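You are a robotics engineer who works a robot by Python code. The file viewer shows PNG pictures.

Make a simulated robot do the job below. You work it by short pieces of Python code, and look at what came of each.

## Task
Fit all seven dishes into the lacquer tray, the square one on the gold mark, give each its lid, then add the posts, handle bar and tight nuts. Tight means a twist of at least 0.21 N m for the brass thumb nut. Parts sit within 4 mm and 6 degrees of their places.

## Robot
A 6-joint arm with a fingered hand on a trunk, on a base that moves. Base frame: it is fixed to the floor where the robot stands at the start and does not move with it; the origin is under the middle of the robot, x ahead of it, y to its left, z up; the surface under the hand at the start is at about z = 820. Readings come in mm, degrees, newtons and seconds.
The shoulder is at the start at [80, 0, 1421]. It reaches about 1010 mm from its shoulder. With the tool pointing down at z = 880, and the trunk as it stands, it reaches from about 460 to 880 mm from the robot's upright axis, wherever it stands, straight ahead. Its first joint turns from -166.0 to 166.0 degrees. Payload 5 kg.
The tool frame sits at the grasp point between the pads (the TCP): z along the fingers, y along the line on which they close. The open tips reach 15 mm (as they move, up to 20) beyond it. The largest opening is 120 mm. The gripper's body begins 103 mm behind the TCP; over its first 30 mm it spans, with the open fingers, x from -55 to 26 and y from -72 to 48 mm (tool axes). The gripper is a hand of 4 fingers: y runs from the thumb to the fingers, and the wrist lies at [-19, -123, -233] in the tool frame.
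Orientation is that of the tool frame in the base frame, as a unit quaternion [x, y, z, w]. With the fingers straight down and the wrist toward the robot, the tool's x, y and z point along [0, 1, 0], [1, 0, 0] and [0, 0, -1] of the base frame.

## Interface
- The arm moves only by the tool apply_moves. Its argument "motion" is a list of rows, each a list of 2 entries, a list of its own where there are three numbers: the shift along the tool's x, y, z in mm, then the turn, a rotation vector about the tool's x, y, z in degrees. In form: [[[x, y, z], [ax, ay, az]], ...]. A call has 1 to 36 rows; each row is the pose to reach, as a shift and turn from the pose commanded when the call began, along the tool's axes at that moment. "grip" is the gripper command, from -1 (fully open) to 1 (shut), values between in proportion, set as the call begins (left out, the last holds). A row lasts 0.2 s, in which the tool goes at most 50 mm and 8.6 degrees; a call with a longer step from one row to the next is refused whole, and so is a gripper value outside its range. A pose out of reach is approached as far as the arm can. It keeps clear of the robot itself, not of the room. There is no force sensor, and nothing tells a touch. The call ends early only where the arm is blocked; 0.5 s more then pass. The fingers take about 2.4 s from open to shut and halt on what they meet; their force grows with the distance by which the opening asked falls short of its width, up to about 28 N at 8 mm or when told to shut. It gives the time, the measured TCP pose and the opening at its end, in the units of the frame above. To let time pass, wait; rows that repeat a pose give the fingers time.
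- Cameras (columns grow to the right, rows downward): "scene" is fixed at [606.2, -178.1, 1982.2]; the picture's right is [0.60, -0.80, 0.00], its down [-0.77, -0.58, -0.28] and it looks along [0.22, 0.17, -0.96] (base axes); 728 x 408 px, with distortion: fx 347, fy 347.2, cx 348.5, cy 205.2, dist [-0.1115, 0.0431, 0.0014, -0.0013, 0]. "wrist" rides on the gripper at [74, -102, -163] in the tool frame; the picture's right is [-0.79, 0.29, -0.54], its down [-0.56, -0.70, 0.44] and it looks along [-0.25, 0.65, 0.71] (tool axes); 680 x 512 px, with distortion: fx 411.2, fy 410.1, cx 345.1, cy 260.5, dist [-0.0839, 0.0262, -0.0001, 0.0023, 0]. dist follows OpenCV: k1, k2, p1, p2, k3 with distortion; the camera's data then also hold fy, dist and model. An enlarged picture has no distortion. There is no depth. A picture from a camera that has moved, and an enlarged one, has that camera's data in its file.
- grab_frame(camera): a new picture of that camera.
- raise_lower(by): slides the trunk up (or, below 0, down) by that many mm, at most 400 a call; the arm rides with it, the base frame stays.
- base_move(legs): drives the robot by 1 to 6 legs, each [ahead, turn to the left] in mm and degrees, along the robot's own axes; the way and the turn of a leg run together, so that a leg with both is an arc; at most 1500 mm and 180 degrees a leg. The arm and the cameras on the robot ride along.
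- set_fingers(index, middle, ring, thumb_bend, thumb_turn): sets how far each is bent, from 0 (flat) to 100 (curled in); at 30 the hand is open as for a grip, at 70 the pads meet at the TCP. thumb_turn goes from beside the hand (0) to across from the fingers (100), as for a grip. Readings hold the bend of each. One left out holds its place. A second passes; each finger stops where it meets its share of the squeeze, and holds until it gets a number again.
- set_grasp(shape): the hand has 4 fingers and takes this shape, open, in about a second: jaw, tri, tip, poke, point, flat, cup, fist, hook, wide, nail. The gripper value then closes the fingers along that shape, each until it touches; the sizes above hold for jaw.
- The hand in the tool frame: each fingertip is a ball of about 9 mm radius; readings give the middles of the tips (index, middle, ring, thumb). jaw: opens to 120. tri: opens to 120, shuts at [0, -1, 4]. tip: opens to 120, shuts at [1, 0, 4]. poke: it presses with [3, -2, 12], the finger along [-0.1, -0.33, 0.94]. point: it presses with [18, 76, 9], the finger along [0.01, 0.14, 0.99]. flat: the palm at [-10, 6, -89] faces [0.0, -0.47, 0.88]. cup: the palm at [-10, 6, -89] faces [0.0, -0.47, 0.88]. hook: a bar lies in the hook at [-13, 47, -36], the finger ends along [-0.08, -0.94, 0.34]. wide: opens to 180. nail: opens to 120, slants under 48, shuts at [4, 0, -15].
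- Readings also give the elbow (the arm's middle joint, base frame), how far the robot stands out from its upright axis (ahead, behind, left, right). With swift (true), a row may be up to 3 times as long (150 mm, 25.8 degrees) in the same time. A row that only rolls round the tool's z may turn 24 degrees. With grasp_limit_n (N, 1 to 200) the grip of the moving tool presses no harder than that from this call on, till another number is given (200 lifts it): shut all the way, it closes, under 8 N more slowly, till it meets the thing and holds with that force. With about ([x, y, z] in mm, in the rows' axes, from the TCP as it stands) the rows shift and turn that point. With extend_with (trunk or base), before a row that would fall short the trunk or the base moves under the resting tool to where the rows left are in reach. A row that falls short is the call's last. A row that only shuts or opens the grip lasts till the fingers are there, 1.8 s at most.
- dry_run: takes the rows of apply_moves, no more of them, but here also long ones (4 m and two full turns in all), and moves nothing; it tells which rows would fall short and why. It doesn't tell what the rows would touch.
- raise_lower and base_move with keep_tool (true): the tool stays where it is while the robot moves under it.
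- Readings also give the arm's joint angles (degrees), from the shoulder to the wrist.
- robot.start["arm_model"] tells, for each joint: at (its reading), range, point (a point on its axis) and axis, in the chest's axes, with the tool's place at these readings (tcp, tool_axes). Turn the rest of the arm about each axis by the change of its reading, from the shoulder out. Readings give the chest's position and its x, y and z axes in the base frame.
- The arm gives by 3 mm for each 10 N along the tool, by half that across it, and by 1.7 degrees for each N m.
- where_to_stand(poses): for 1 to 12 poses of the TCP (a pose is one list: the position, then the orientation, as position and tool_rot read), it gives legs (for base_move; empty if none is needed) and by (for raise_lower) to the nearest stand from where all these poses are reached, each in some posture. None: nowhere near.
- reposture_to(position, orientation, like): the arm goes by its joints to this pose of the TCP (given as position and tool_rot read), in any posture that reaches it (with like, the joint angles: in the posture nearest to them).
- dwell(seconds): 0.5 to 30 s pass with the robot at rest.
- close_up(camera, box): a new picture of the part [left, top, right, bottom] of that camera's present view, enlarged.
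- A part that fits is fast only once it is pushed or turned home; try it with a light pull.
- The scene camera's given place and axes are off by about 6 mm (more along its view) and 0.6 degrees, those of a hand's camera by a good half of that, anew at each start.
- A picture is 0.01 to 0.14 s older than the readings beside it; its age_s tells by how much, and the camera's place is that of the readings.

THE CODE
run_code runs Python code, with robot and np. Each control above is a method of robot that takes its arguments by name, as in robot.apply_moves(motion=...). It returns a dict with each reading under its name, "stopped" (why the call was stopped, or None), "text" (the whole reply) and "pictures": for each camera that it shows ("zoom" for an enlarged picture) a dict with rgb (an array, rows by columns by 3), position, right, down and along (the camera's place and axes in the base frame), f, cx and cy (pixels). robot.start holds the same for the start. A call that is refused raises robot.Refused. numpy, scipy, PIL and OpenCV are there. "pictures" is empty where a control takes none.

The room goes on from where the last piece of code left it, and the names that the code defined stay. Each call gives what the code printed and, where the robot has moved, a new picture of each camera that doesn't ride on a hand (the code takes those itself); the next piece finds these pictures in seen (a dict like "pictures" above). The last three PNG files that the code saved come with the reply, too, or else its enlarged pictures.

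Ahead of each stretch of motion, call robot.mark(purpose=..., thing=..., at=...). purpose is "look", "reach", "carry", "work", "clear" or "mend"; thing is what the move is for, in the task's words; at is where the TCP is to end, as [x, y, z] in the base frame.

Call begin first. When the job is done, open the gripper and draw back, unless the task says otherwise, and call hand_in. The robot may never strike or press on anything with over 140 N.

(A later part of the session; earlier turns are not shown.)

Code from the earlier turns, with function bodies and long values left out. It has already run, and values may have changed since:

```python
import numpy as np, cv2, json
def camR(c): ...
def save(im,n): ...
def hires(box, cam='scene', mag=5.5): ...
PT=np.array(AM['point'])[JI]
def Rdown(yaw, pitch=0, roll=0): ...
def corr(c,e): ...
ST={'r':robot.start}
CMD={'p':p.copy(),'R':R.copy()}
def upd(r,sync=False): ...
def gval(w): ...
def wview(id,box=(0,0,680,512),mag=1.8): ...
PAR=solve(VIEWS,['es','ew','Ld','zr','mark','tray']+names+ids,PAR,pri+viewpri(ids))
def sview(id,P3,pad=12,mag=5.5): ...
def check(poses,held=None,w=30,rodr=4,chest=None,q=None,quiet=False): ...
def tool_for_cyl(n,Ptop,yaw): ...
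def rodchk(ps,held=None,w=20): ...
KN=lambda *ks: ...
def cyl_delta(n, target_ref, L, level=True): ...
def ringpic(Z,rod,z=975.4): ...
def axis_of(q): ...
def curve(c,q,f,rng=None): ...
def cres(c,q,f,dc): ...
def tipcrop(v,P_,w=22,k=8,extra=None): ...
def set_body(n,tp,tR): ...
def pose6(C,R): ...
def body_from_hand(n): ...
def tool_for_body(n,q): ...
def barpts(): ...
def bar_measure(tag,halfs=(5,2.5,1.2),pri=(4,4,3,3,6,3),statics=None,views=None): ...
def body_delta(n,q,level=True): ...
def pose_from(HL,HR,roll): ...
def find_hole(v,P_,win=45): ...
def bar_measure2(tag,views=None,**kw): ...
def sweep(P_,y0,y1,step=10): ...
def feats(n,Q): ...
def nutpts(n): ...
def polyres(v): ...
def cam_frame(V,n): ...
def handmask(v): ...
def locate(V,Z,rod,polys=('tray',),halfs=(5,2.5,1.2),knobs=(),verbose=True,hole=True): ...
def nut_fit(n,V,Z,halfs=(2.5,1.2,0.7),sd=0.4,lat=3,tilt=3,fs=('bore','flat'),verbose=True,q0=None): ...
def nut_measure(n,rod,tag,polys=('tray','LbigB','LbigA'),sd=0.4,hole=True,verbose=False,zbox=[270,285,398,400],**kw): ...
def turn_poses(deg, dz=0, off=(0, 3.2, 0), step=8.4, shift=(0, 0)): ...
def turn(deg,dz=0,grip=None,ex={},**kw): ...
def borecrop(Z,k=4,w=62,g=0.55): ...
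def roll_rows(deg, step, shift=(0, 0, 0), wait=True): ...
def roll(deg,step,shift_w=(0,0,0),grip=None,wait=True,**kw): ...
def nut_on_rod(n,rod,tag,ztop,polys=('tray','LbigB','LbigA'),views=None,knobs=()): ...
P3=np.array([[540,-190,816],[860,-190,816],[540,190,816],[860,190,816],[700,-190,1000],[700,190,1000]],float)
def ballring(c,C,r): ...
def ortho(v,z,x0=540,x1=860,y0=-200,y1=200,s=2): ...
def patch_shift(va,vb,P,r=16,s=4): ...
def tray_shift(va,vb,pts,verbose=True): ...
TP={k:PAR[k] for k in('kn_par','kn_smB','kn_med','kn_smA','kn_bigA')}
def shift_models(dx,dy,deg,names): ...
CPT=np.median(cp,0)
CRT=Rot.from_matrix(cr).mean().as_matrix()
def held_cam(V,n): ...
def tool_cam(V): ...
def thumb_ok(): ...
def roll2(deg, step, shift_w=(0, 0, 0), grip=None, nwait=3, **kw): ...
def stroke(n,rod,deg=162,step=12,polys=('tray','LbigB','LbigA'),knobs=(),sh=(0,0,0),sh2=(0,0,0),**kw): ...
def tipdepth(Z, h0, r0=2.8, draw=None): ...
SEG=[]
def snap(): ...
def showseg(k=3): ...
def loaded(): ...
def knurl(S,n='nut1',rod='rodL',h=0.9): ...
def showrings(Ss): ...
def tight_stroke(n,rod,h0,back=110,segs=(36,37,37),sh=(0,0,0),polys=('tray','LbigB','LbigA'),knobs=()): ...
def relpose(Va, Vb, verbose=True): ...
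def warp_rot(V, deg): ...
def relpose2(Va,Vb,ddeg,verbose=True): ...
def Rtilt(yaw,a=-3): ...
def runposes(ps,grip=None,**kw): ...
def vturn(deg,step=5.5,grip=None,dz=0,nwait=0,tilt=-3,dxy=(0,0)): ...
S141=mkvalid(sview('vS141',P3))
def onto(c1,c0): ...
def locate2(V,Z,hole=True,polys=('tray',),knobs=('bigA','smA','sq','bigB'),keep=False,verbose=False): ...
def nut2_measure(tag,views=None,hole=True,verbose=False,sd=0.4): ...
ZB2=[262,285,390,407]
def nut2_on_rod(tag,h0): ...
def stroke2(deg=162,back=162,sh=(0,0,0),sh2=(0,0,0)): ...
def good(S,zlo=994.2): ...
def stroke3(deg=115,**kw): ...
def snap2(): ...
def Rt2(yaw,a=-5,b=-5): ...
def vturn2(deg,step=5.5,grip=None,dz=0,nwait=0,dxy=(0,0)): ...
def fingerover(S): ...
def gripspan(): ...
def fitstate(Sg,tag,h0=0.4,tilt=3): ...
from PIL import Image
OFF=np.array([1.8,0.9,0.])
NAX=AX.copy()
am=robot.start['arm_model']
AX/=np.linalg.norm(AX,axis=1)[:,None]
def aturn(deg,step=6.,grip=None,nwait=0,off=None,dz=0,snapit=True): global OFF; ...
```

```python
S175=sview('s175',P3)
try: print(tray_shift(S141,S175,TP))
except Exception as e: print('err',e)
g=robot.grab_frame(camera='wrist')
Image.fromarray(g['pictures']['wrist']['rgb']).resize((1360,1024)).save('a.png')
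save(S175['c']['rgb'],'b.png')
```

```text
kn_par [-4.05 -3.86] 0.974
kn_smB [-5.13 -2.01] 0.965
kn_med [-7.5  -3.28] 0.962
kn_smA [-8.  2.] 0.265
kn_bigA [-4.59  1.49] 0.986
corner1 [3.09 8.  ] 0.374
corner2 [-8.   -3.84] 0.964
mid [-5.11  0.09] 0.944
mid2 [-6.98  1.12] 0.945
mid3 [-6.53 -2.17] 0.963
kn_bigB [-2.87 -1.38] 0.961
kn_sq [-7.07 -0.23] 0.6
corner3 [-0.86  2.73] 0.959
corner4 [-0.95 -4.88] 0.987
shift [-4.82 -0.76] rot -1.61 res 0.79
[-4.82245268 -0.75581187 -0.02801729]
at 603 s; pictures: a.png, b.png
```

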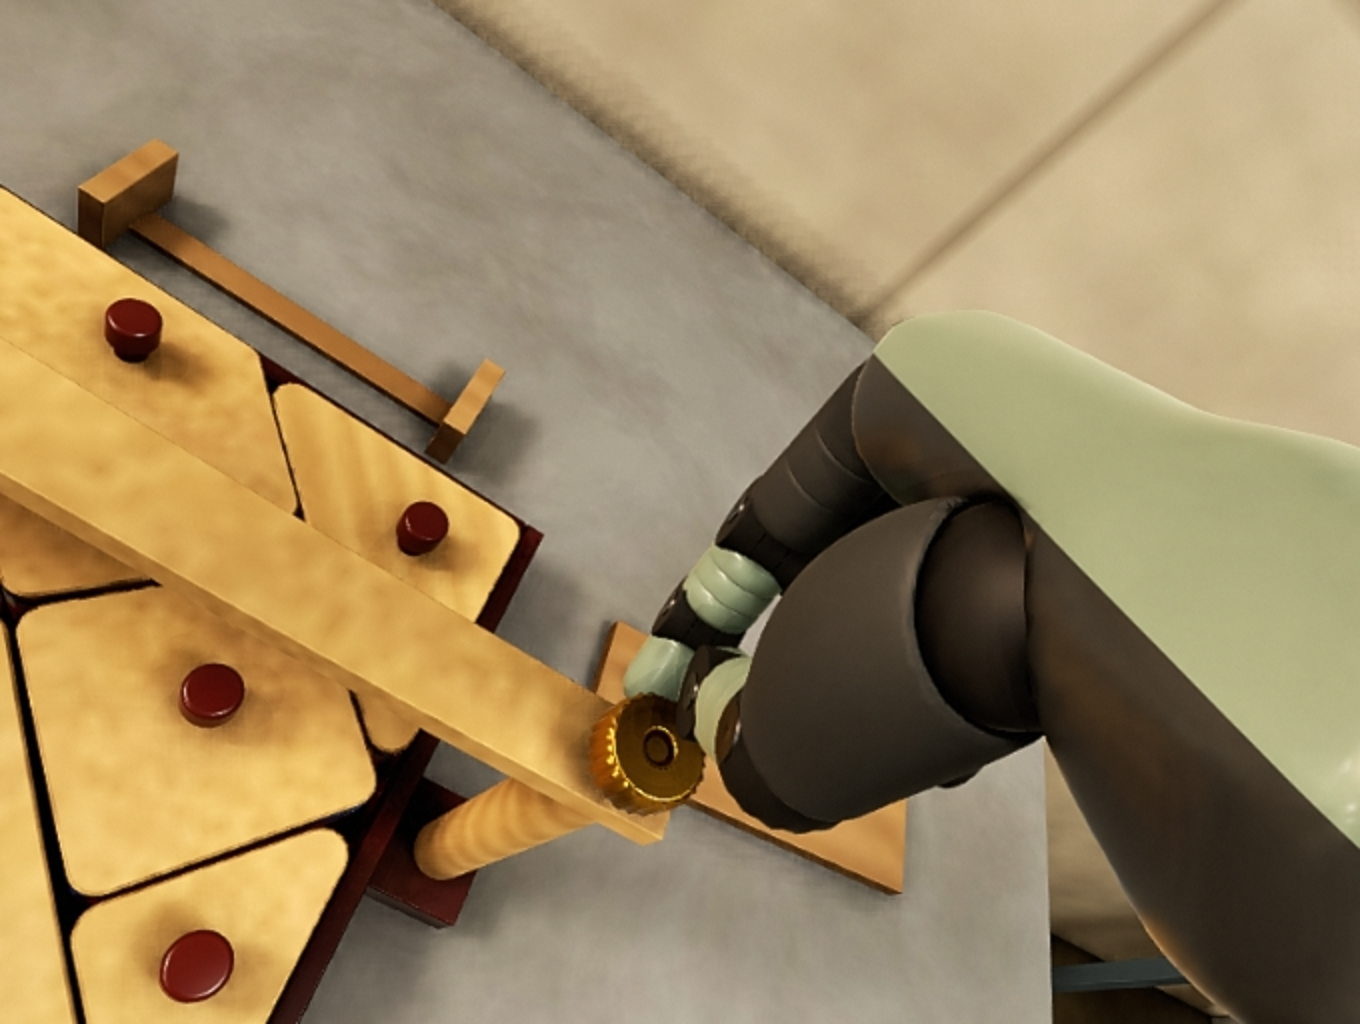

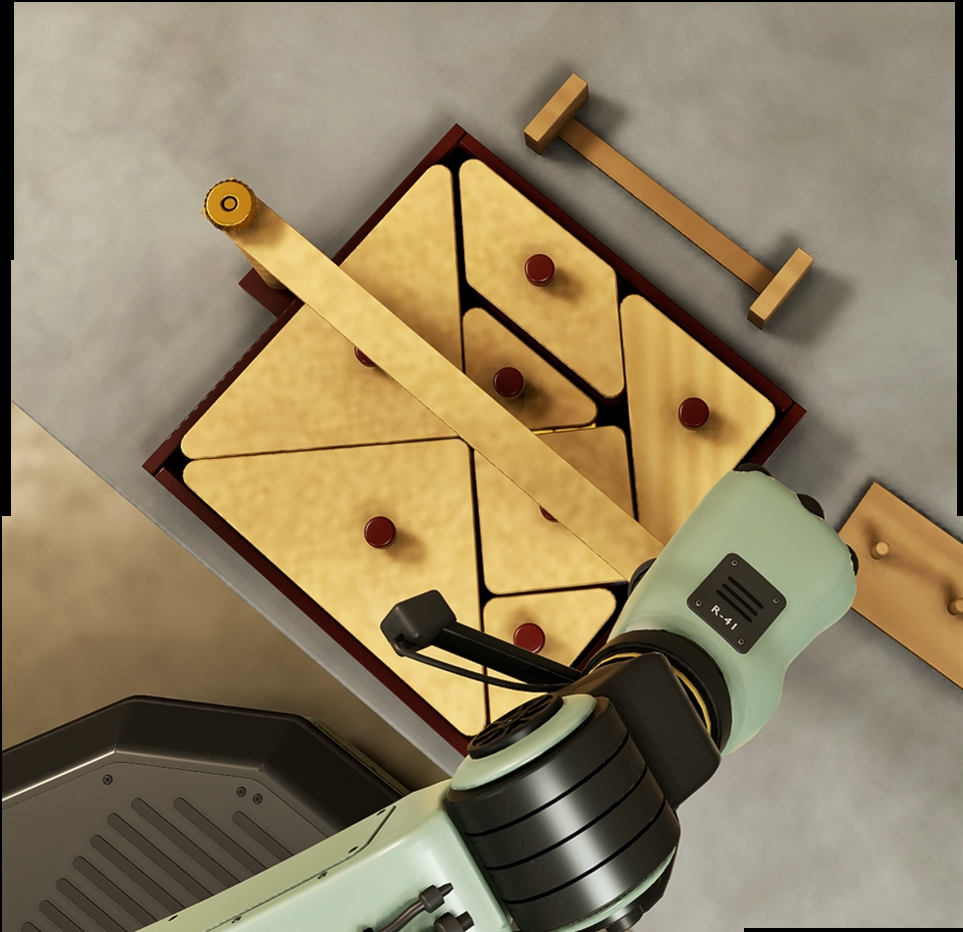

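```python
for i,s in enumerate(SEG):
    f=np.array(s['r']['fingertips']); print(i,round(s['yaw']),'pos',np.round(s['r']['position'],1).tolist(),'I',f[0].tolist(),'M',f[1].tolist(),'T',f[3].tolist(),s['r']['bend'],'held',None if 'held' not in s else s['held'].round(1).tolist())
S=SEG[-1]; c=corr(S['Z'],PAR['ew']); R=camR(c).T@CRT.T; p=c['position']-R@CPT
for z in (-1.8,0,1,2):
    d=camR(c).T@np.array([(357-c['cx'])/c['f'],(520-c['cy'])/c['f'],1]); o=R.T@(c['position']-p); dd=R.T@d; print(z,o+dd*(z-o[2])/dd[2])
```

```text
0 48 pos [703.7, 162.7, 996.2] I [11.1, 17.1, 5.8] M [-11.2, 19.5, 5.1] T [-0.7, -19.9, 2.6] [65.0, 64.0, 100.0, 63.0, 100.0] held [-1.1, 0.6, 1.3]
1 -6 pos [706.7, 163.6, 996.6] I [11.7, 16.1, 4.6] M [-11.7, 17.9, 4.8] T [1.4, -20.2, 3.5] [65.0, 64.0, 100.0, 63.0, 100.0] held [-0.6, 0.5, 1.2]
2 -60 pos [707.5, 164.5, 996.9] I [10.6, 15.7, 5.5] M [-11.7, 17.9, 4.8] T [-0.8, -19.9, 3.2] [65.0, 64.0, 100.0, 63.0, 100.0] held [-0.8, 0.1, 1.0]
3 15 pos [704.1, 162.5, 994.3] I [10.9, 17.8, 4.2] M [-12.1, 18.2, 4.1] T [1.2, -19.1, 3.5] [64.0, 65.0, 100.0, 63.0, 100.0] held [-0.0, 2.1, 1.1]
4 -22 pos [705.0, 163.6, 994.4] I [11.7, 16.7, 3.4] M [-12.0, 17.1, 4.0] T [0.0, -18.7, 2.7] [65.0, 65.0, 100.0, 63.0, 100.0] held [0.2, 1.7, 1.1]
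5 -60 pos [705.3, 163.8, 995.3] I [11.7, 16.7, 3.4] M [-11.8, 17.5, 4.0] T [0.0, -19.8, 3.0] [66.0, 65.0, 100.0, 63.0, 100.0] held [-1.1, 0.8, 1.2]
6 14 pos [703.1, 162.3, 994.4] I [12.6, 18.1, 4.2] M [-10.7, 18.4, 4.3] T [-3.0, -17.9, 2.2] [65.0, 65.0, 100.0, 63.0, 100.0] held [0.6, 1.8, 1.2]
7 0 pos [703.8, 162.3, 994.7] I [11.9, 17.0, 4.0] M [-12.6, 17.4, 3.7] T [-3.0, -17.9, 2.2] [65.0, 65.0, 100.0, 63.0, 100.0] held [0.6, 1.3, 1.0]
8 -18 pos [704.2, 162.8, 995.9] I [11.9, 17.0, 4.0] M [-12.5, 18.4, 4.4] T [-1.6, -18.2, 2.1] [65.0, 65.0, 100.0, 63.0, 100.0] held [0.1, 1.7, 1.2]
9 -38 pos [704.4, 164.6, 996.7] I [11.7, 16.6, 3.8] M [-12.5, 18.4, 4.4] T [-2.5, -19.2, 3.4] [66.0, 64.0, 100.0, 63.0, 100.0] held [-0.3, 1.1, 1.2]
10 -60 pos [710.7, 161.6, 995.8] I [10.4, 9.3, 3.0] M [-11.7, 15.3, 3.3] T [14.0, 0.4, -2.2] [71.0, 67.0, 100.0, 71.0, 97.0] held [-0.3, 1.0, 1.1]
11 -60 pos [704.8, 161.8, 995.8] I [11.3, 29.1, 5.2] M [-10.8, 28.6, 5.0] T [-0.1, -30.5, 2.9] [57.0, 57.0, 95.0, 56.0, 100.0] held [-0.0, -1.7, 1.2]
12 20 pos [703.6, 162.2, 994.3] I [11.3, 29.1, 5.2] M [-10.8, 28.6, 5.0] T [-0.1, -30.5, 2.9] [57.0, 57.0, 95.0, 56.0, 100.0] held [1.0, 1.3, 1.0]
13 4 pos [703.3, 162.7, 990.8] I [11.7, 14.7, 4.5] M [-11.8, 17.1, 4.1] T [-3.4, -18.9, 2.5] [66.0, 65.0, 100.0, 63.0, 100.0] held [-1.7, 3.5, 1.1]
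14 -6 pos [703.6, 164.1, 992.0] I [11.7, 14.7, 4.5] M [-10.5, 16.7, 5.0] T [-5.2, -18.4, 1.8] [67.0, 64.0, 100.0, 63.0, 100.0] held [-0.7, 1.0, -1.6]
15 -15 pos [703.7, 164.1, 992.3] I [11.4, 14.3, 5.2] M [-10.0, 18.7, 4.7] T [-6.3, -19.3, 1.7] [67.0, 63.0, 100.0, 63.0, 100.0] held [-1.1, 0.7, -1.5]
16 -15 pos [702.2, 163.1, 991.0] I [10.4, 29.7, 6.2] M [-10.7, 29.6, 5.2] T [-1.3, -31.4, 4.1] [56.0, 56.0, 95.0, 56.0, 100.0] held [1.1, 0.3, -1.6]
17 25 pos [703.7, 164.1, 993.3] I [10.4, 29.7, 6.2] M [-10.7, 29.6, 5.2] T [0.0, -31.5, 4.1] [56.0, 56.0, 95.0, 56.0, 100.0] held [-0.1, 0.3, -1.5]
18 25 pos [702.7, 163.5, 992.4] I [12.1, 17.4, 4.9] M [-12.5, 16.9, 4.6] T [1.2, -20.4, 2.9] [64.0, 65.0, 97.0, 63.0, 100.0] held [-0.2, 0.2, -1.5]
19 13 pos [701.9, 164.3, 991.7] I [12.2, 16.2, 4.9] M [-12.5, 16.9, 4.6] T [-2.5, -18.8, 2.8] [65.0, 64.0, 100.0, 63.0, 100.0] held [-1.1, 1.0, -1.5]
20 13 pos [705.2, 165.3, 991.9] I [12.4, 12.8, 4.9] M [-11.4, 15.3, 6.0] T [17.1, -9.9, 0.2] [68.0, 66.0, 100.0, 66.0, 94.0] held [-1.5, 1.8, -1.6]
21 13 pos [703.3, 165.3, 992.1] I [10.8, 29.2, 4.4] M [-12.2, 29.5, 5.1] T [0.7, -30.3, 3.0] [56.0, 56.0, 95.0, 56.0, 100.0] held [-1.0, 1.1, -1.4]
22 26 pos [702.0, 165.0, 994.9] I [10.8, 29.2, 4.4] M [-12.2, 29.5, 5.1] T [0.7, -30.3, 3.0] [56.0, 56.0, 95.0, 56.0, 100.0] held [-0.4, 0.2, 1.1]
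23 -2 pos [701.9, 167.3, 994.8] I [11.9, 13.1, 4.2] M [-11.9, 18.8, 3.9] T [-3.7, -18.7, 2.0] [68.0, 64.0, 100.0, 62.0, 100.0] held [-3.0, 1.9, 1.1]
24 -10 pos [702.1, 167.5, 994.8] I [11.9, 13.1, 4.2] M [-11.9, 18.8, 3.9] T [-5.4, -19.2, 1.0] [68.0, 64.0, 100.0, 62.0, 100.0] held [-2.9, 2.3, 1.2]
25 -10 pos [705.7, 168.6, 993.4] I [9.9, 9.1, 3.1] M [-12.5, 17.4, 3.2] T [14.9, -3.0, -4.0] [71.0, 66.0, 100.0, 65.0, 96.0] held [-0.3, 1.0, 1.1]
26 -10 pos [702.2, 162.0, 993.5] I [10.7, 29.7, 5.3] M [-11.8, 30.3, 5.3] T [-0.3, -31.7, 3.8] [56.0, 56.0, 95.0, 54.0, 100.0] held [-1.0, 0.4, 1.0]
27 14 pos [694.9, -160.5, 993.1] I [11.6, 29.3, 4.6] M [-11.2, 29.2, 4.2] T [-0.1, -30.5, 3.8] [57.0, 57.0, 95.0, 55.0, 100.0] held [0.2, 0.1, -0.2]
28 -42 pos [697.0, -160.1, 992.3] I [11.0, 13.7, 3.6] M [-11.6, 21.4, 6.1] T [-1.4, -21.3, 2.7] [67.0, 61.0, 100.0, 62.0, 100.0] held [-1.1, -1.1, -1.7]
29 14 pos [694.4, -161.2, 991.5] I [10.6, 29.5, 3.1] M [-11.3, 28.7, 5.4] T [0.2, -30.9, 3.3] [57.0, 56.0, 95.0, 56.0, 100.0] held [-0.3, 1.1, -1.3]
30 -14 pos [694.5, -159.0, 991.4] I [12.7, 13.7, 4.4] M [-11.4, 16.6, 5.2] T [-1.6, -20.7, 3.5] [66.0, 64.0, 99.0, 62.0, 100.0] held [-1.6, 1.0, -0.6]
31 -41 pos [696.6, -158.7, 993.3] I [11.6, 13.3, 4.0] M [-9.6, 21.0, 5.9] T [-3.6, -21.4, 3.0] [68.0, 61.0, 100.0, 62.0, 100.0] held [-2.1, -0.2, -0.8]
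32 12 pos [695.1, -161.0, 993.0] I [11.1, 29.3, 4.1] M [-10.5, 28.2, 3.8] T [-0.3, -29.7, 2.8] [56.0, 57.0, 95.0, 56.0, 100.0] held [0.2, 1.7, 1.3]
33 -14 pos [694.5, -160.8, 993.0] I [10.4, 12.8, 2.9] M [-11.3, 12.3, 2.3] T [-0.5, -16.9, 1.5] [69.0, 70.0, 100.0, 63.0, 100.0] held [0.2, 0.8, -0.1]
34 14 pos [695.0, -162.0, 991.1] I [10.6, 27.6, 4.8] M [-10.5, 29.3, 4.7] T [-0.3, -30.4, 3.4] [57.0, 57.0, 95.0, 56.0, 100.0] held [0.4, 0.4, -0.6]
35 -14 pos [696.4, -159.2, 991.8] I [10.4, 8.5, 3.6] M [-10.7, 15.3, 5.1] T [-4.2, -19.0, 1.8] [70.0, 66.0, 100.0, 62.0, 100.0] held [-1.8, -0.8, -0.6]
36 -22 pos [693.3, -164.2, 992.8] I [11.9, 12.8, 5.2] M [-10.7, 5.5, 1.2] T [1.7, -17.8, 2.3] [66.0, 72.0, 100.0, 63.0, 100.0] held [3.8, -0.3, -0.5]
37 -40 pos [690.1, -162.4, 994.9] I [18.2, 11.7, 6.4] M [-12.3, -10.5, -5.1] T [0.1, -13.8, 2.5] [64.0, 76.0, 100.0, 65.0, 100.0] held [5.3, 3.0, 2.9]
38 -40 pos [692.5, -160.9, 992.7] I [10.5, 29.4, 4.5] M [-11.2, 30.4, 4.8] T [-0.1, -30.7, 3.1] [56.0, 56.0, 95.0, 55.0, 100.0] held [1.3, 1.9, -0.7]
39 12 pos [695.2, -158.9, 992.0] I [10.5, 29.4, 4.5] M [-11.2, 30.4, 4.8] T [-0.1, -30.7, 3.1] [56.0, 56.0, 95.0, 55.0, 100.0] held [-0.9, 1.9, -1.7]
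40 -2 pos [693.5, -160.4, 991.9] I [12.3, 15.9, 5.3] M [-11.9, 17.9, 4.8] T [-0.5, -18.7, 3.2] [65.0, 64.0, 100.0, 64.0, 100.0] held [-1.2, 2.6, -1.5]
41 -15 pos [694.9, -158.5, 991.0] I [9.7, 15.1, 3.4] M [-11.3, 18.3, 5.9] T [-2.4, -20.0, 3.1] [66.0, 64.0, 100.0, 63.0, 100.0] held [-1.9, 2.0, -1.4]
42 -28 pos [696.9, -157.7, 992.2] I [10.6, 13.1, 3.7] M [-12.0, 20.5, 5.8] T [-2.4, -20.0, 3.1] [67.0, 62.0, 100.0, 63.0, 100.0] held [-2.9, 0.8, -1.6]
43 -41 pos [697.4, -157.8, 994.2] I [11.0, 8.7, 3.6] M [-12.2, 17.1, 4.9] T [0.3, -15.6, 3.1] [71.0, 65.0, 100.0, 65.0, 100.0] held [-2.3, 0.1, -1.5]
44 -41 pos [694.8, -160.7, 991.8] I [10.5, 29.7, 3.5] M [-11.7, 29.7, 5.1] T [0.0, -31.9, 3.0] [56.0, 56.0, 95.0, 55.0, 100.0] held [0.1, 1.2, -1.8]
45 10 pos [695.6, -160.7, 989.4] I [10.5, 29.7, 3.5] M [-11.7, 29.7, 5.1] T [0.0, -30.7, 2.8] [56.0, 56.0, 95.0, 55.0, 100.0] held [-0.1, 0.1, -3.1]
46 -2 pos [696.2, -158.6, 991.1] I [10.6, 13.4, 3.8] M [-12.2, 17.7, 5.3] T [2.1, -21.9, 3.0] [67.0, 64.0, 98.0, 61.0, 100.0] held [-1.8, -0.2, -3.1]
47 -11 pos [699.5, -157.0, 994.0] I [10.7, 9.6, 4.0] M [-11.5, 9.4, 4.5] T [13.2, 3.1, -3.2] [70.0, 70.0, 100.0, 73.0, 97.0] held [-0.1, -0.1, -3.2]
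48 -11 pos [696.2, -160.7, 991.3] I [12.2, 30.0, 5.1] M [-10.9, 30.0, 4.0] T [-0.2, -33.1, 4.5] [56.0, 56.0, 95.0, 55.0, 100.0] held [-1.1, 0.5, -3.1]
49 25 pos [696.5, -163.7, 989.5] I [-0.2, 29.1, 3.3] M [-11.5, -4.8, -54.8] T [0.5, -31.0, 3.1] [56.0, 93.0, 95.0, 56.0, 100.0] held [1.8, 0.9, -1.8]
50 -5 pos [699.8, -163.5, 991.5] I [3.6, 1.5, 0.7] M [-11.3, -0.9, -69.3] T [-5.4, 7.4, -5.0] [72.0, 100.0, 100.0, 74.0, 100.0] held [0.3, 0.3, -1.8]
-1.8 [  1.95065955 -15.95336669  -1.8       ]
0 [ 1.15852874e+00 -1.50059455e+01 -2.84217094e-14]
1 [  0.71845606 -14.47960034   1.        ]
2 [  0.27838339 -13.95325522   2.        ]
at 603 s; pictures: none, as the robot has not moved
```

```python
p=CMD['p']+np.array([-8.5,0,24.])
robot.mark(purpose='mend',thing='brass thumb nut',at=[float(x) for x in p])
r=robot.set_fingers(index=56); upd(r); print(r['fingertips'],r['bend'])
snap(); SEG[-1]['yaw']=ST['yaw']
save(SEG[-1]['Z']['rgb'],'a.png')
```

```text
t=604.0 p=[ 701.5 -167.1  993.1] yaw=-4.94 err=[ 7.  -4.2  4.3] [-0.35 -0.63  0.06] w=11.4 chest=[160.8, -0.7, 1560.0] q=[27.5, 0.4, 0.0, 108.5, 13.9, -73.6, -22.3] stopped=None
[[7.9, 30.4, 5.3], [-11.0, -3.7, -57.0], [-33.7, -9.2, -65.1], [-4.4, 7.2, -1.8]] [56.0, 94.0, 95.0, 72.0, 100.0]
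   tips [[7.9, 30.4, 5.3], [-11.0, -3.7, -57.0], [-4.4, 7.2, -1.8]] w 11.4
at 604 s; pictures: scene, a.png
```

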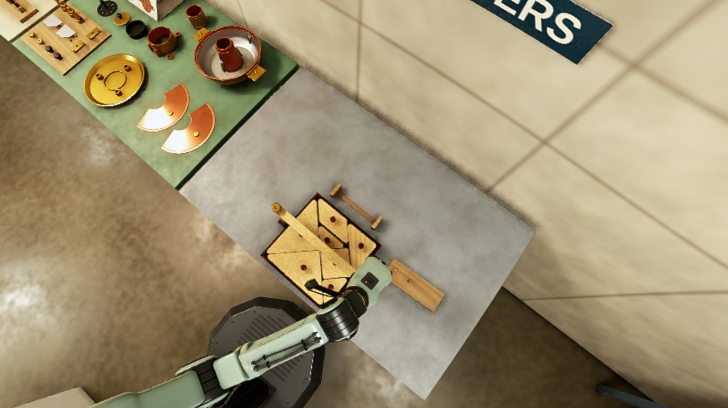

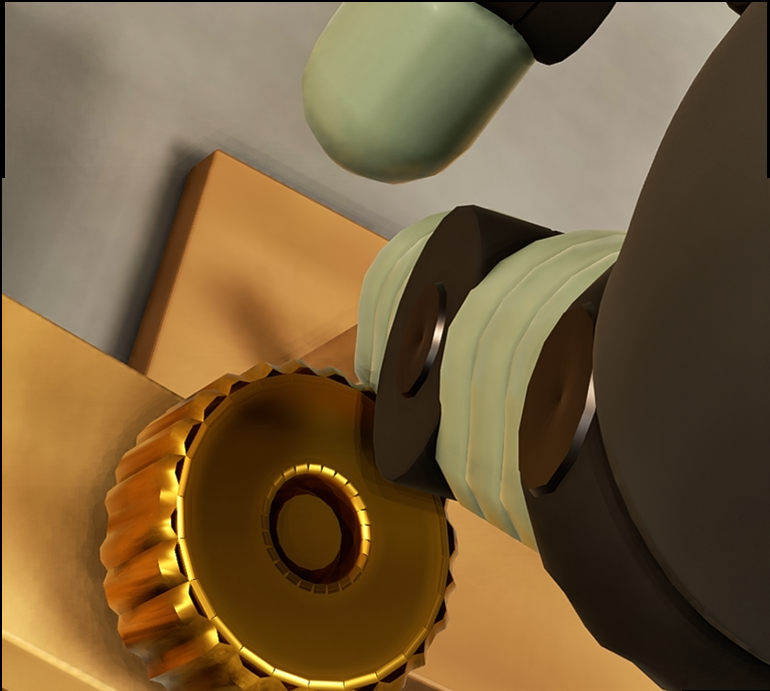

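```python
p0=CMD['p'].copy(); R=CMD['R'].copy()
ps=[(p0+np.array([7,-4,8.]),R),(p0+np.array([6,-3,20.]),Rdown(-3)),(p0+np.array([0,0,29.]),Rdown(2)),(p0+np.array([-6,1.5,31.]),Rdown(8)),(p0+np.array([-8.5,2,31.]),Rdown(12))]
r=runposes(ps); ST['yaw']=12; print(r['fingertips'],r['bend'])
S176=sview('s176',P3); print(tray_shift(S175,S176,TP,verbose=False))
save(S176['c']['rgb'],'b.png')
g=robot.grab_frame(camera='wrist')
Image.fromarray(g['pictures']['wrist']['rgb']).resize((1360,1024)).save('a.png')
```

```text
t=605.4 p=[ 686.7 -159.4 1021.8] yaw=12.18 err=[0.7 1.5 2. ] [-0.22 -0.27  0.18] w=21.7 chest=[160.2, -0.6, 1560.1] q=[31.9, 2.9, 0.0, 110.3, 24.9, -84.9, -39.9] stopped=None
[[7.9, 30.4, 5.3], [-10.9, -3.9, -55.5], [-33.7, -9.2, -65.1], [-0.7, -5.7, 2.7]] [56.0, 93.0, 95.0, 72.0, 100.0]
shift [-0.01  0.01] rot -0.0 res 0.06
[-1.36449189e-02  7.76301463e-03 -4.92513698e-05]
at 605 s; pictures: scene, b.png, a.png
```

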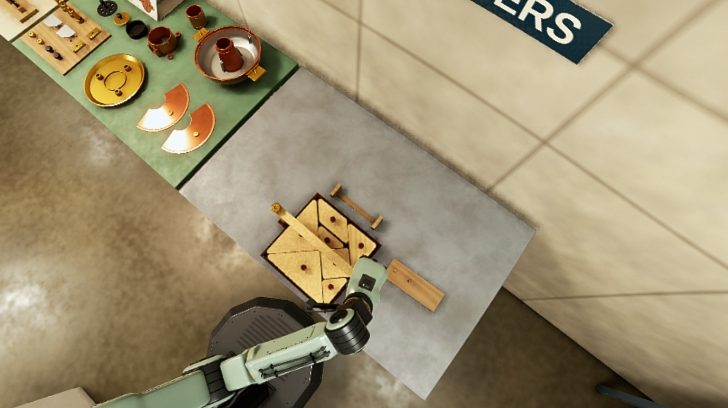

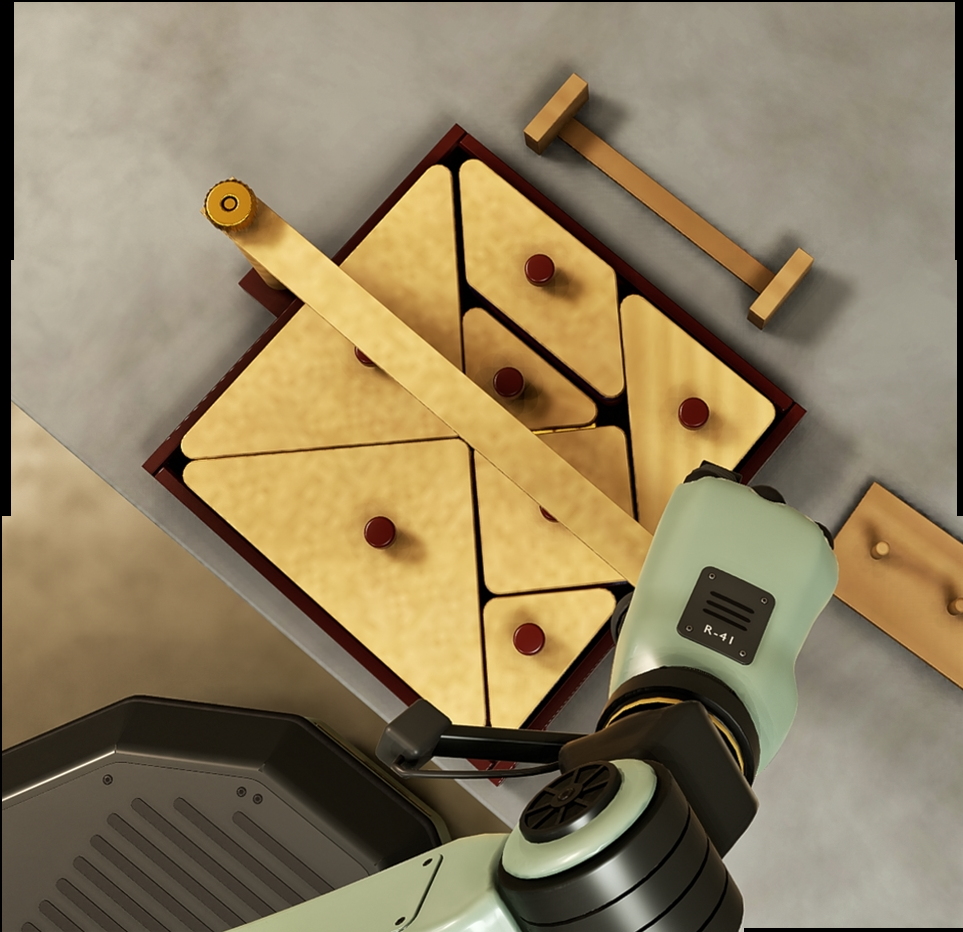

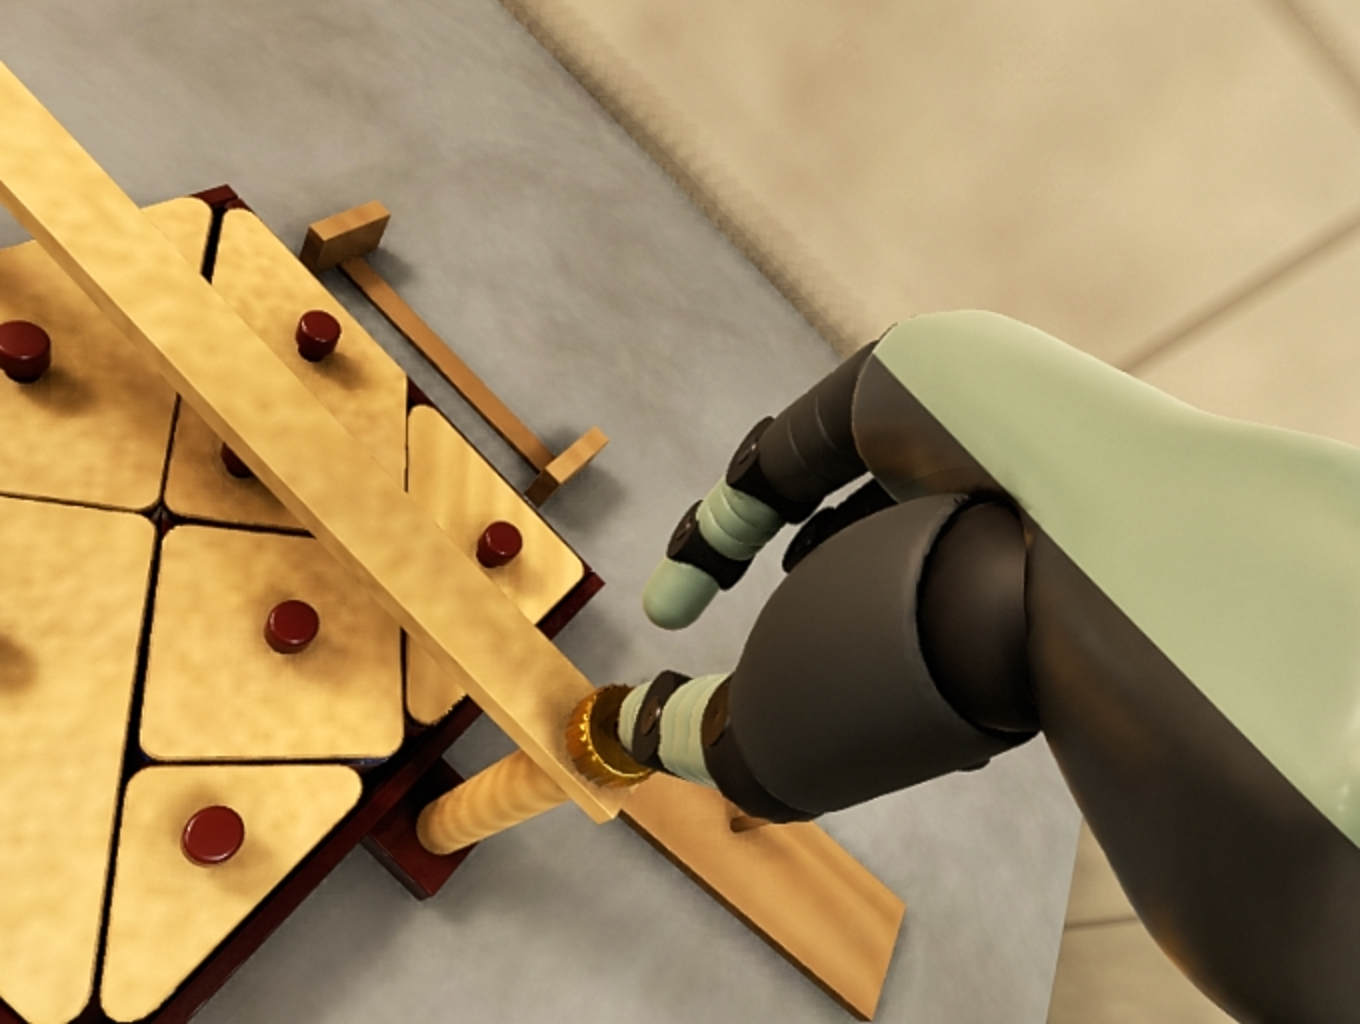

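```python
r=robot.set_grasp(shape='tri'); upd(r); print(r['fingertips'],r['bend'])
RODR_OLD=PAR['rodR'].copy()
V=wview('tmp177'); c=corr(V['c'],PAR['ew'])
im=V['c']['rgb']; save(im,'a.png'); print(im.shape)
```

```text
t=606.3 p=[ 687.2 -159.7 1021.8] yaw=12.02 err=[1.2 1.2 2. ] [ 0.03 -0.32  0.02] w=111.3 chest=[160.6, -0.8, 1560.0] q=[31.9, 3.0, 0.0, 110.3, 24.8, -84.9, -39.8] stopped=None
[[11.3, 66.5, 4.7], [-12.2, 61.4, 5.4], [-33.7, -9.2, -65.1], [-0.3, -67.0, 2.9]] [31.0, 36.0, 95.0, 32.0, 97.0]
(929, 1226, 3)
at 606 s; pictures: scene, a.png
```

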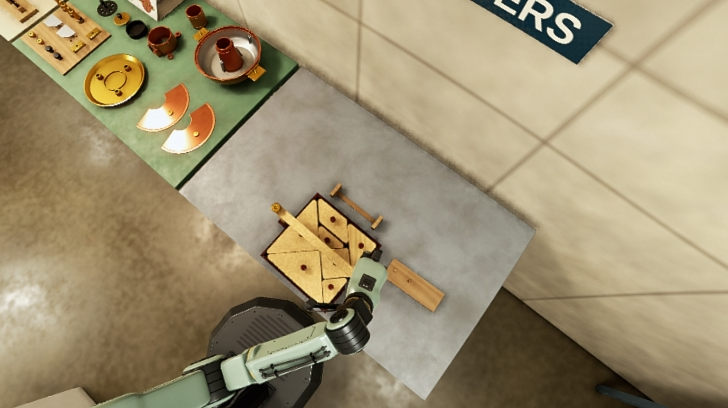

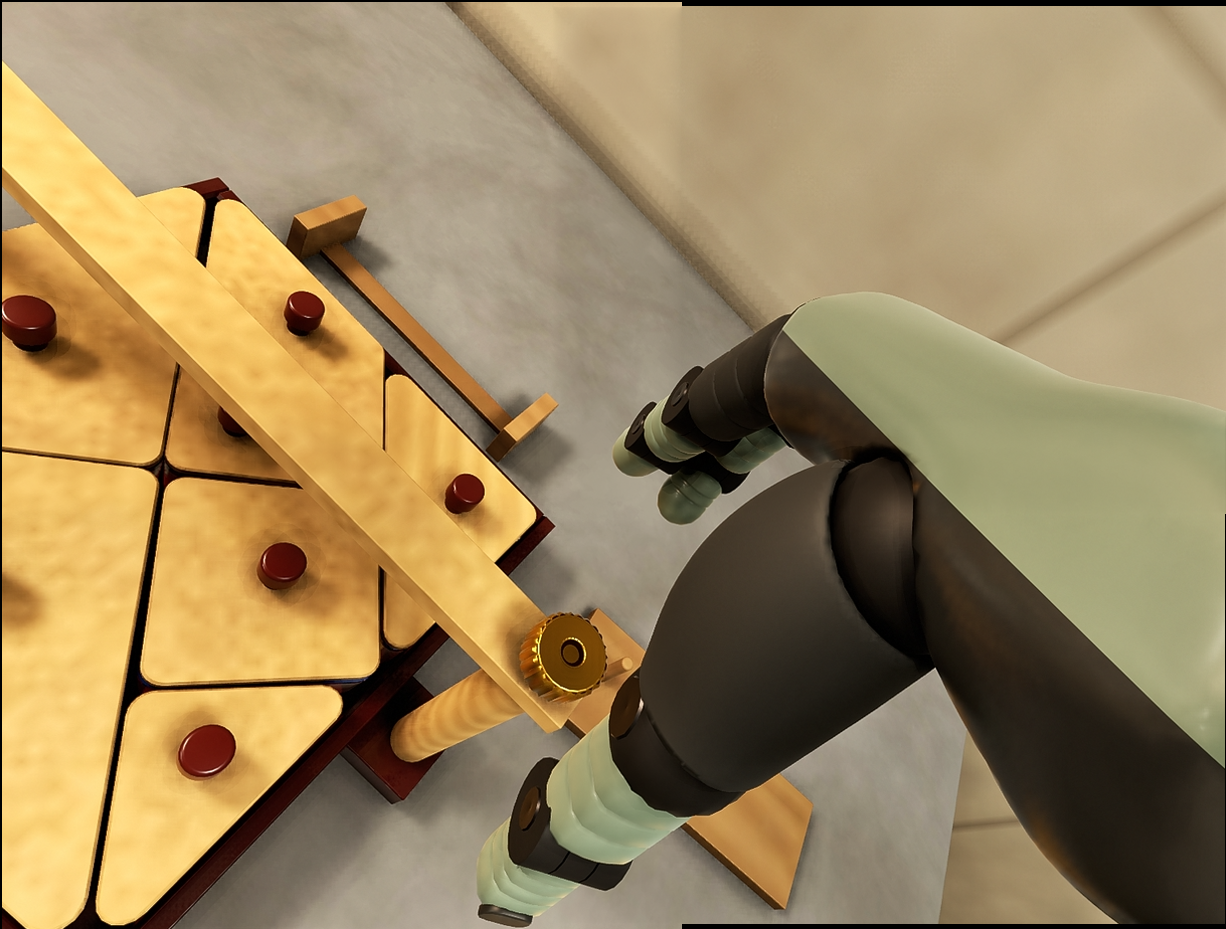

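```python
def nutfit_px(px=None,X0=None,ztop=992.1):
    V=wview('x'); Z=hires(ZB2,cam='wrist',mag=6); S=dict(V=V,Z=Z,r=ST['r'],yaw=ST['yaw'])
    if X0 is None:
        c=corr(V['c'],PAR['ew']); d=camR(c).T@np.array([(px[0]-c['cx'])/c['f'],(px[1]-c['cy'])/c['f'],1]); C=c['position']+d*(ztop-c['position'][2])/d[2]
        X0=camR(c)@(C-c['position'])
    S['X0']=X0
    for it in range(3):
        knurl(S); S['X0']=CRT.T@(S['held']-CPT)
    return S
N177=nutfit_px((573,650)); print(N177['held'])
showrings([SEG[49],N177]); save(fingerover(N177),'a.png')
c=corr(N177['V']['c'],PAR['ew']); print(c['position']+camR(c).T@N177['X0'])
```

```text
[-1.04294803 -1.865696   28.06460312]
25 [ 1.8  0.9 -1.8]
12 [-1.  -1.9 28.1]
[ 684.96952204 -160.04755728  992.26792311]
at 606 s; pictures: b.png, a.png
```

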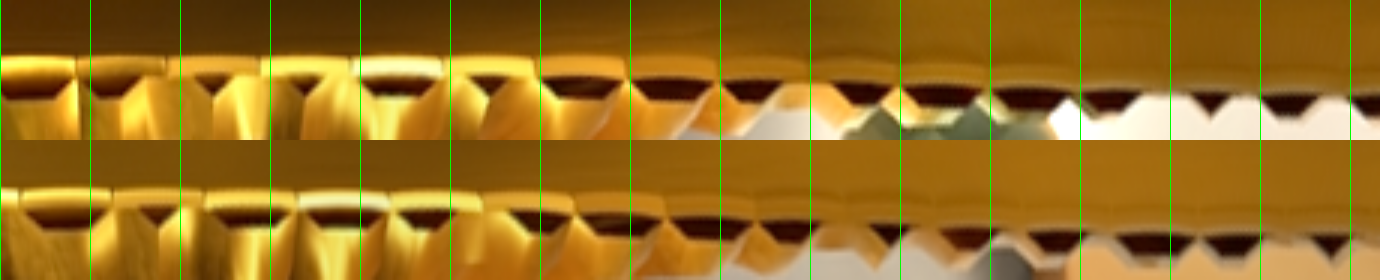

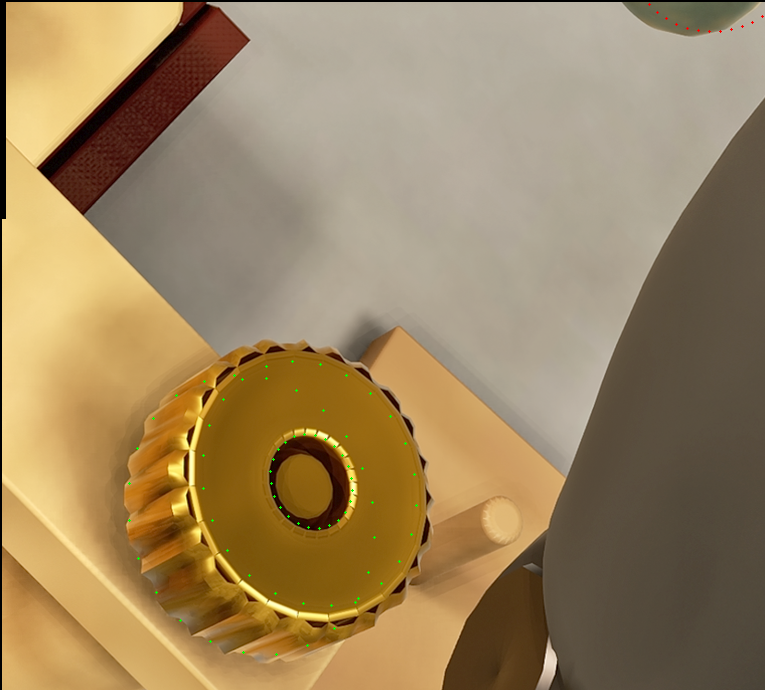

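```python
d=CMD['R']@np.array([-1.3,-3.0,29.8]); p=CMD['p']+d; print(p)
robot.mark(purpose='reach',thing='brass thumb nut',at=[float(x) for x in p])
p0=CMD['p'].copy(); R=CMD['R'].copy()
ps=[(p0+np.r_[d[:2]*min(1,a*3),d[2]*a],R) for a in (0.08,0.22,0.42,0.62,0.8,0.93,1.0)]
r=runposes(ps,gval(40))
snap(); SEG[-1]['yaw']=ST['yaw']
showrings(SEG[-1:]); save(fingerover(SEG[-1]),'a.png')
```

```text
[ 683.34827641 -162.81542945  990.        ]
t=608.3 p=[ 684.2 -163.2  990.8] yaw=12.02 err=[ 0.9 -0.4  0.8] [ 0.03 -0.32  0.02] w=40.3 chest=[160.5, -0.8, 1560.0] q=[32.4, 1.9, 0.0, 106.3, 25.3, -80.5, -42.4] stopped=None
   tips [[11.0, 28.8, 5.4], [-10.4, 27.9, 4.0], [0.1, -29.0, 2.5]] w 40.3
12 [ 1.3  1.4 -1.8]
at 608 s; pictures: scene, b.png, a.png
```

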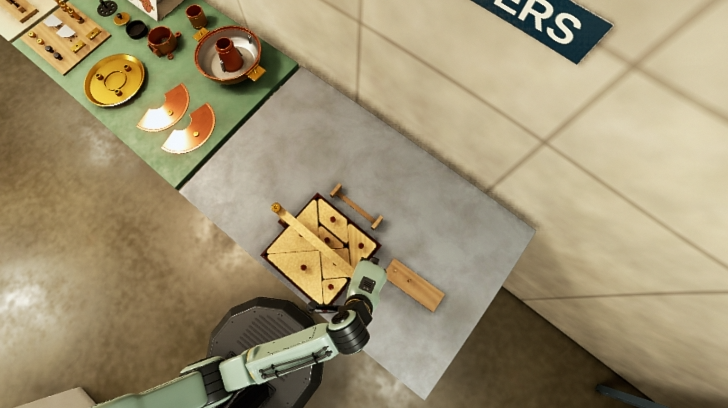

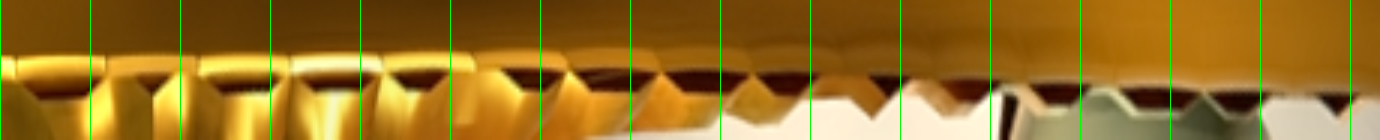

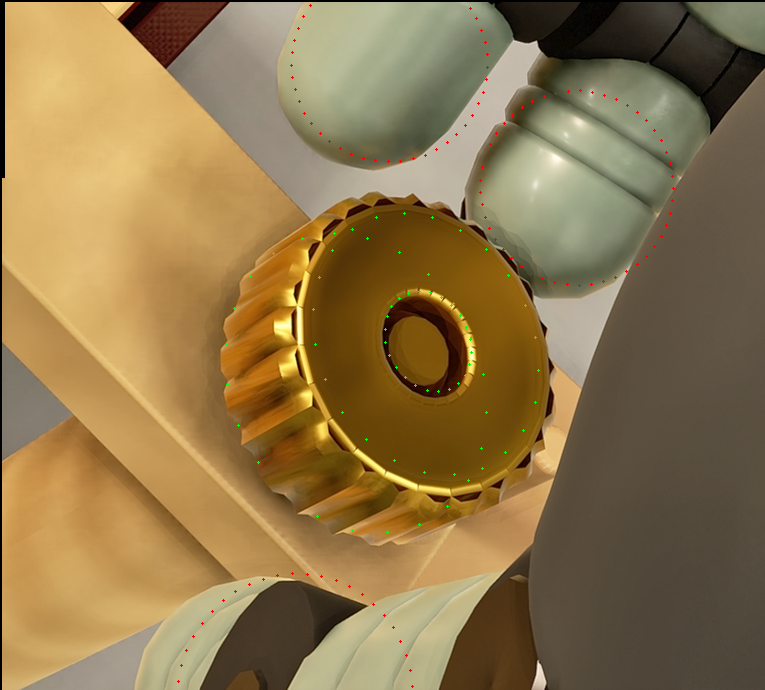

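```python
NAX=CMD['p']+CMD['R']@np.array([1.3,1.4,0]); OFF=np.array([0.4,1.4,0.])
def stroke(deg,w=None,step=6.,nwait=0,off=None,dz=0):
    global OFF
    y0=ST['yaw']; n=int(np.ceil(abs(deg)/step)); o0=OFF.copy(); o1=o0 if off is None else np.array(off,float); z0=CMD['p'][2]
    def pose(a):
        R=Rdown(y0-deg*a); p=NAX-R@(o0+(o1-o0)*a); p[2]=z0+dz*a; return (p,R)
    ps=[pose(0)]*nwait+[pose((i+1)/n) for i in range(n)]
    r=runposes(ps,None if w is None else gval(w)); ST['yaw']=y0-deg; OFF=o1
    snap(); SEG[-1]['yaw']=ST['yaw']; print('   bend',r['bend']); return r
robot.mark(purpose='work',thing='brass thumb nut',at=[float(x) for x in CMD['p']])
r=stroke(24,w=17,nwait=3)
showrings(SEG[-2:]); save(fingerover(SEG[-1]),'a.png')
```

```text
t=610.8 p=[ 684.3 -160.4  991. ] yaw=-11.86 err=[1.3 1.  1. ] [-0.3  -0.54  0.14] w=21.1 chest=[159.9, -0.7, 1560.1] q=[25.9, -2.9, 0.0, 111.5, 8.8, -72.1, -14.0] stopped=None
   tips [[11.1, 18.1, 3.9], [-11.2, 19.3, 4.0], [-0.8, -19.2, 3.2]] w 21.1
   bend [65.0, 64.0, 100.0, 63.0, 100.0]
12 [ 1.3  1.4 -1.8]
-12 [-0.3  1.4 -1.9]
at 611 s; pictures: scene, b.png, a.png
```

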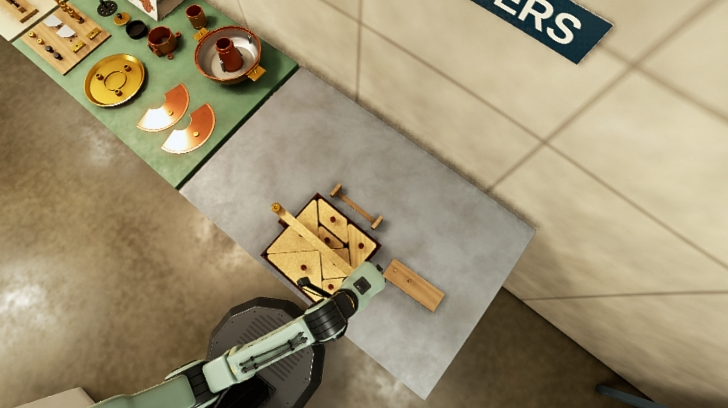

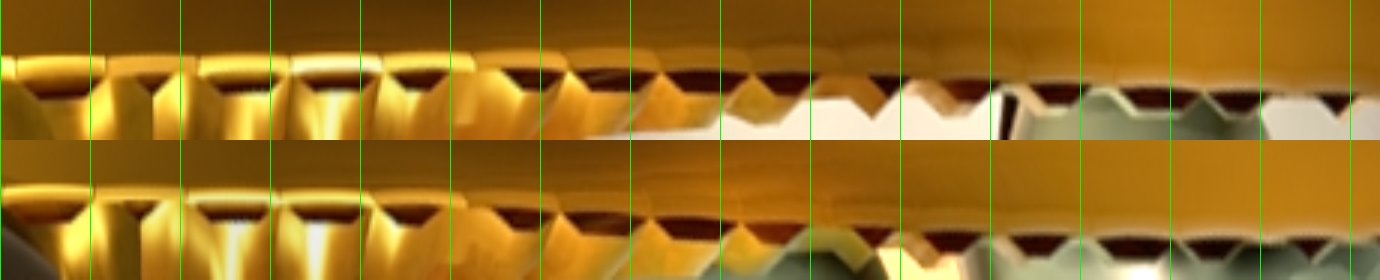

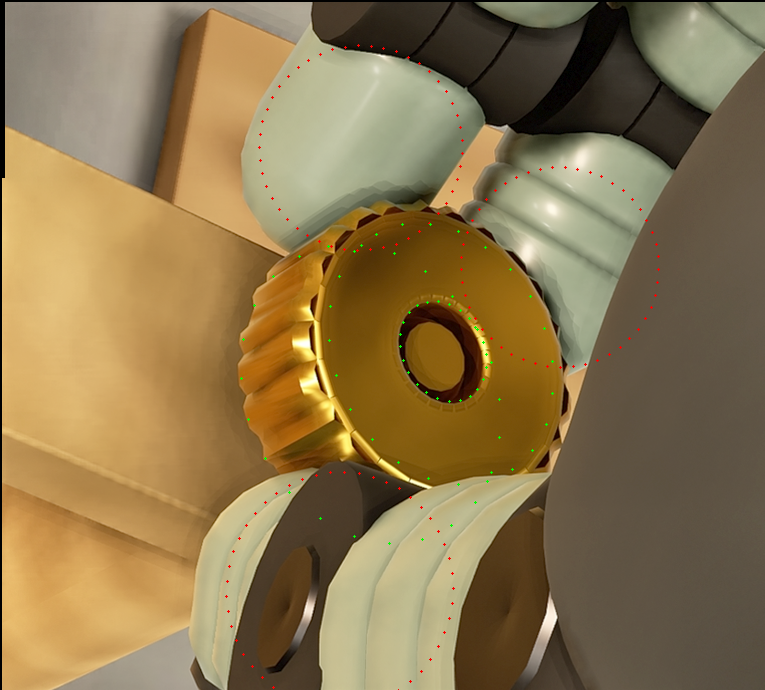

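```python
r=stroke(28,off=(0.9,1.2,0))
showrings(SEG[-3:]); save(fingerover(SEG[-1]),'a.png')
```

```text
t=612.3 p=[ 685.9 -159.8  992.3] yaw=-39.59 err=[3.  1.4 2.3] [-0.22 -0.61  0.41] w=21.8 chest=[160.2, 0.8, 1559.7] q=[16.0, -3.2, 0.0, 112.1, -14.6, -74.1, 23.4] stopped=None
   tips [[10.8, 17.1, 3.4], [-11.4, 21.7, 4.8], [2.0, -20.2, 2.7]] w 21.8
   bend [66.0, 61.0, 100.0, 63.0, 100.0]
12 [ 1.3  1.4 -1.8]
-12 [-0.3  1.4 -1.9]
-40 [-1.3 -0.4 -1.9]
at 612 s; pictures: scene, b.png, a.png
```

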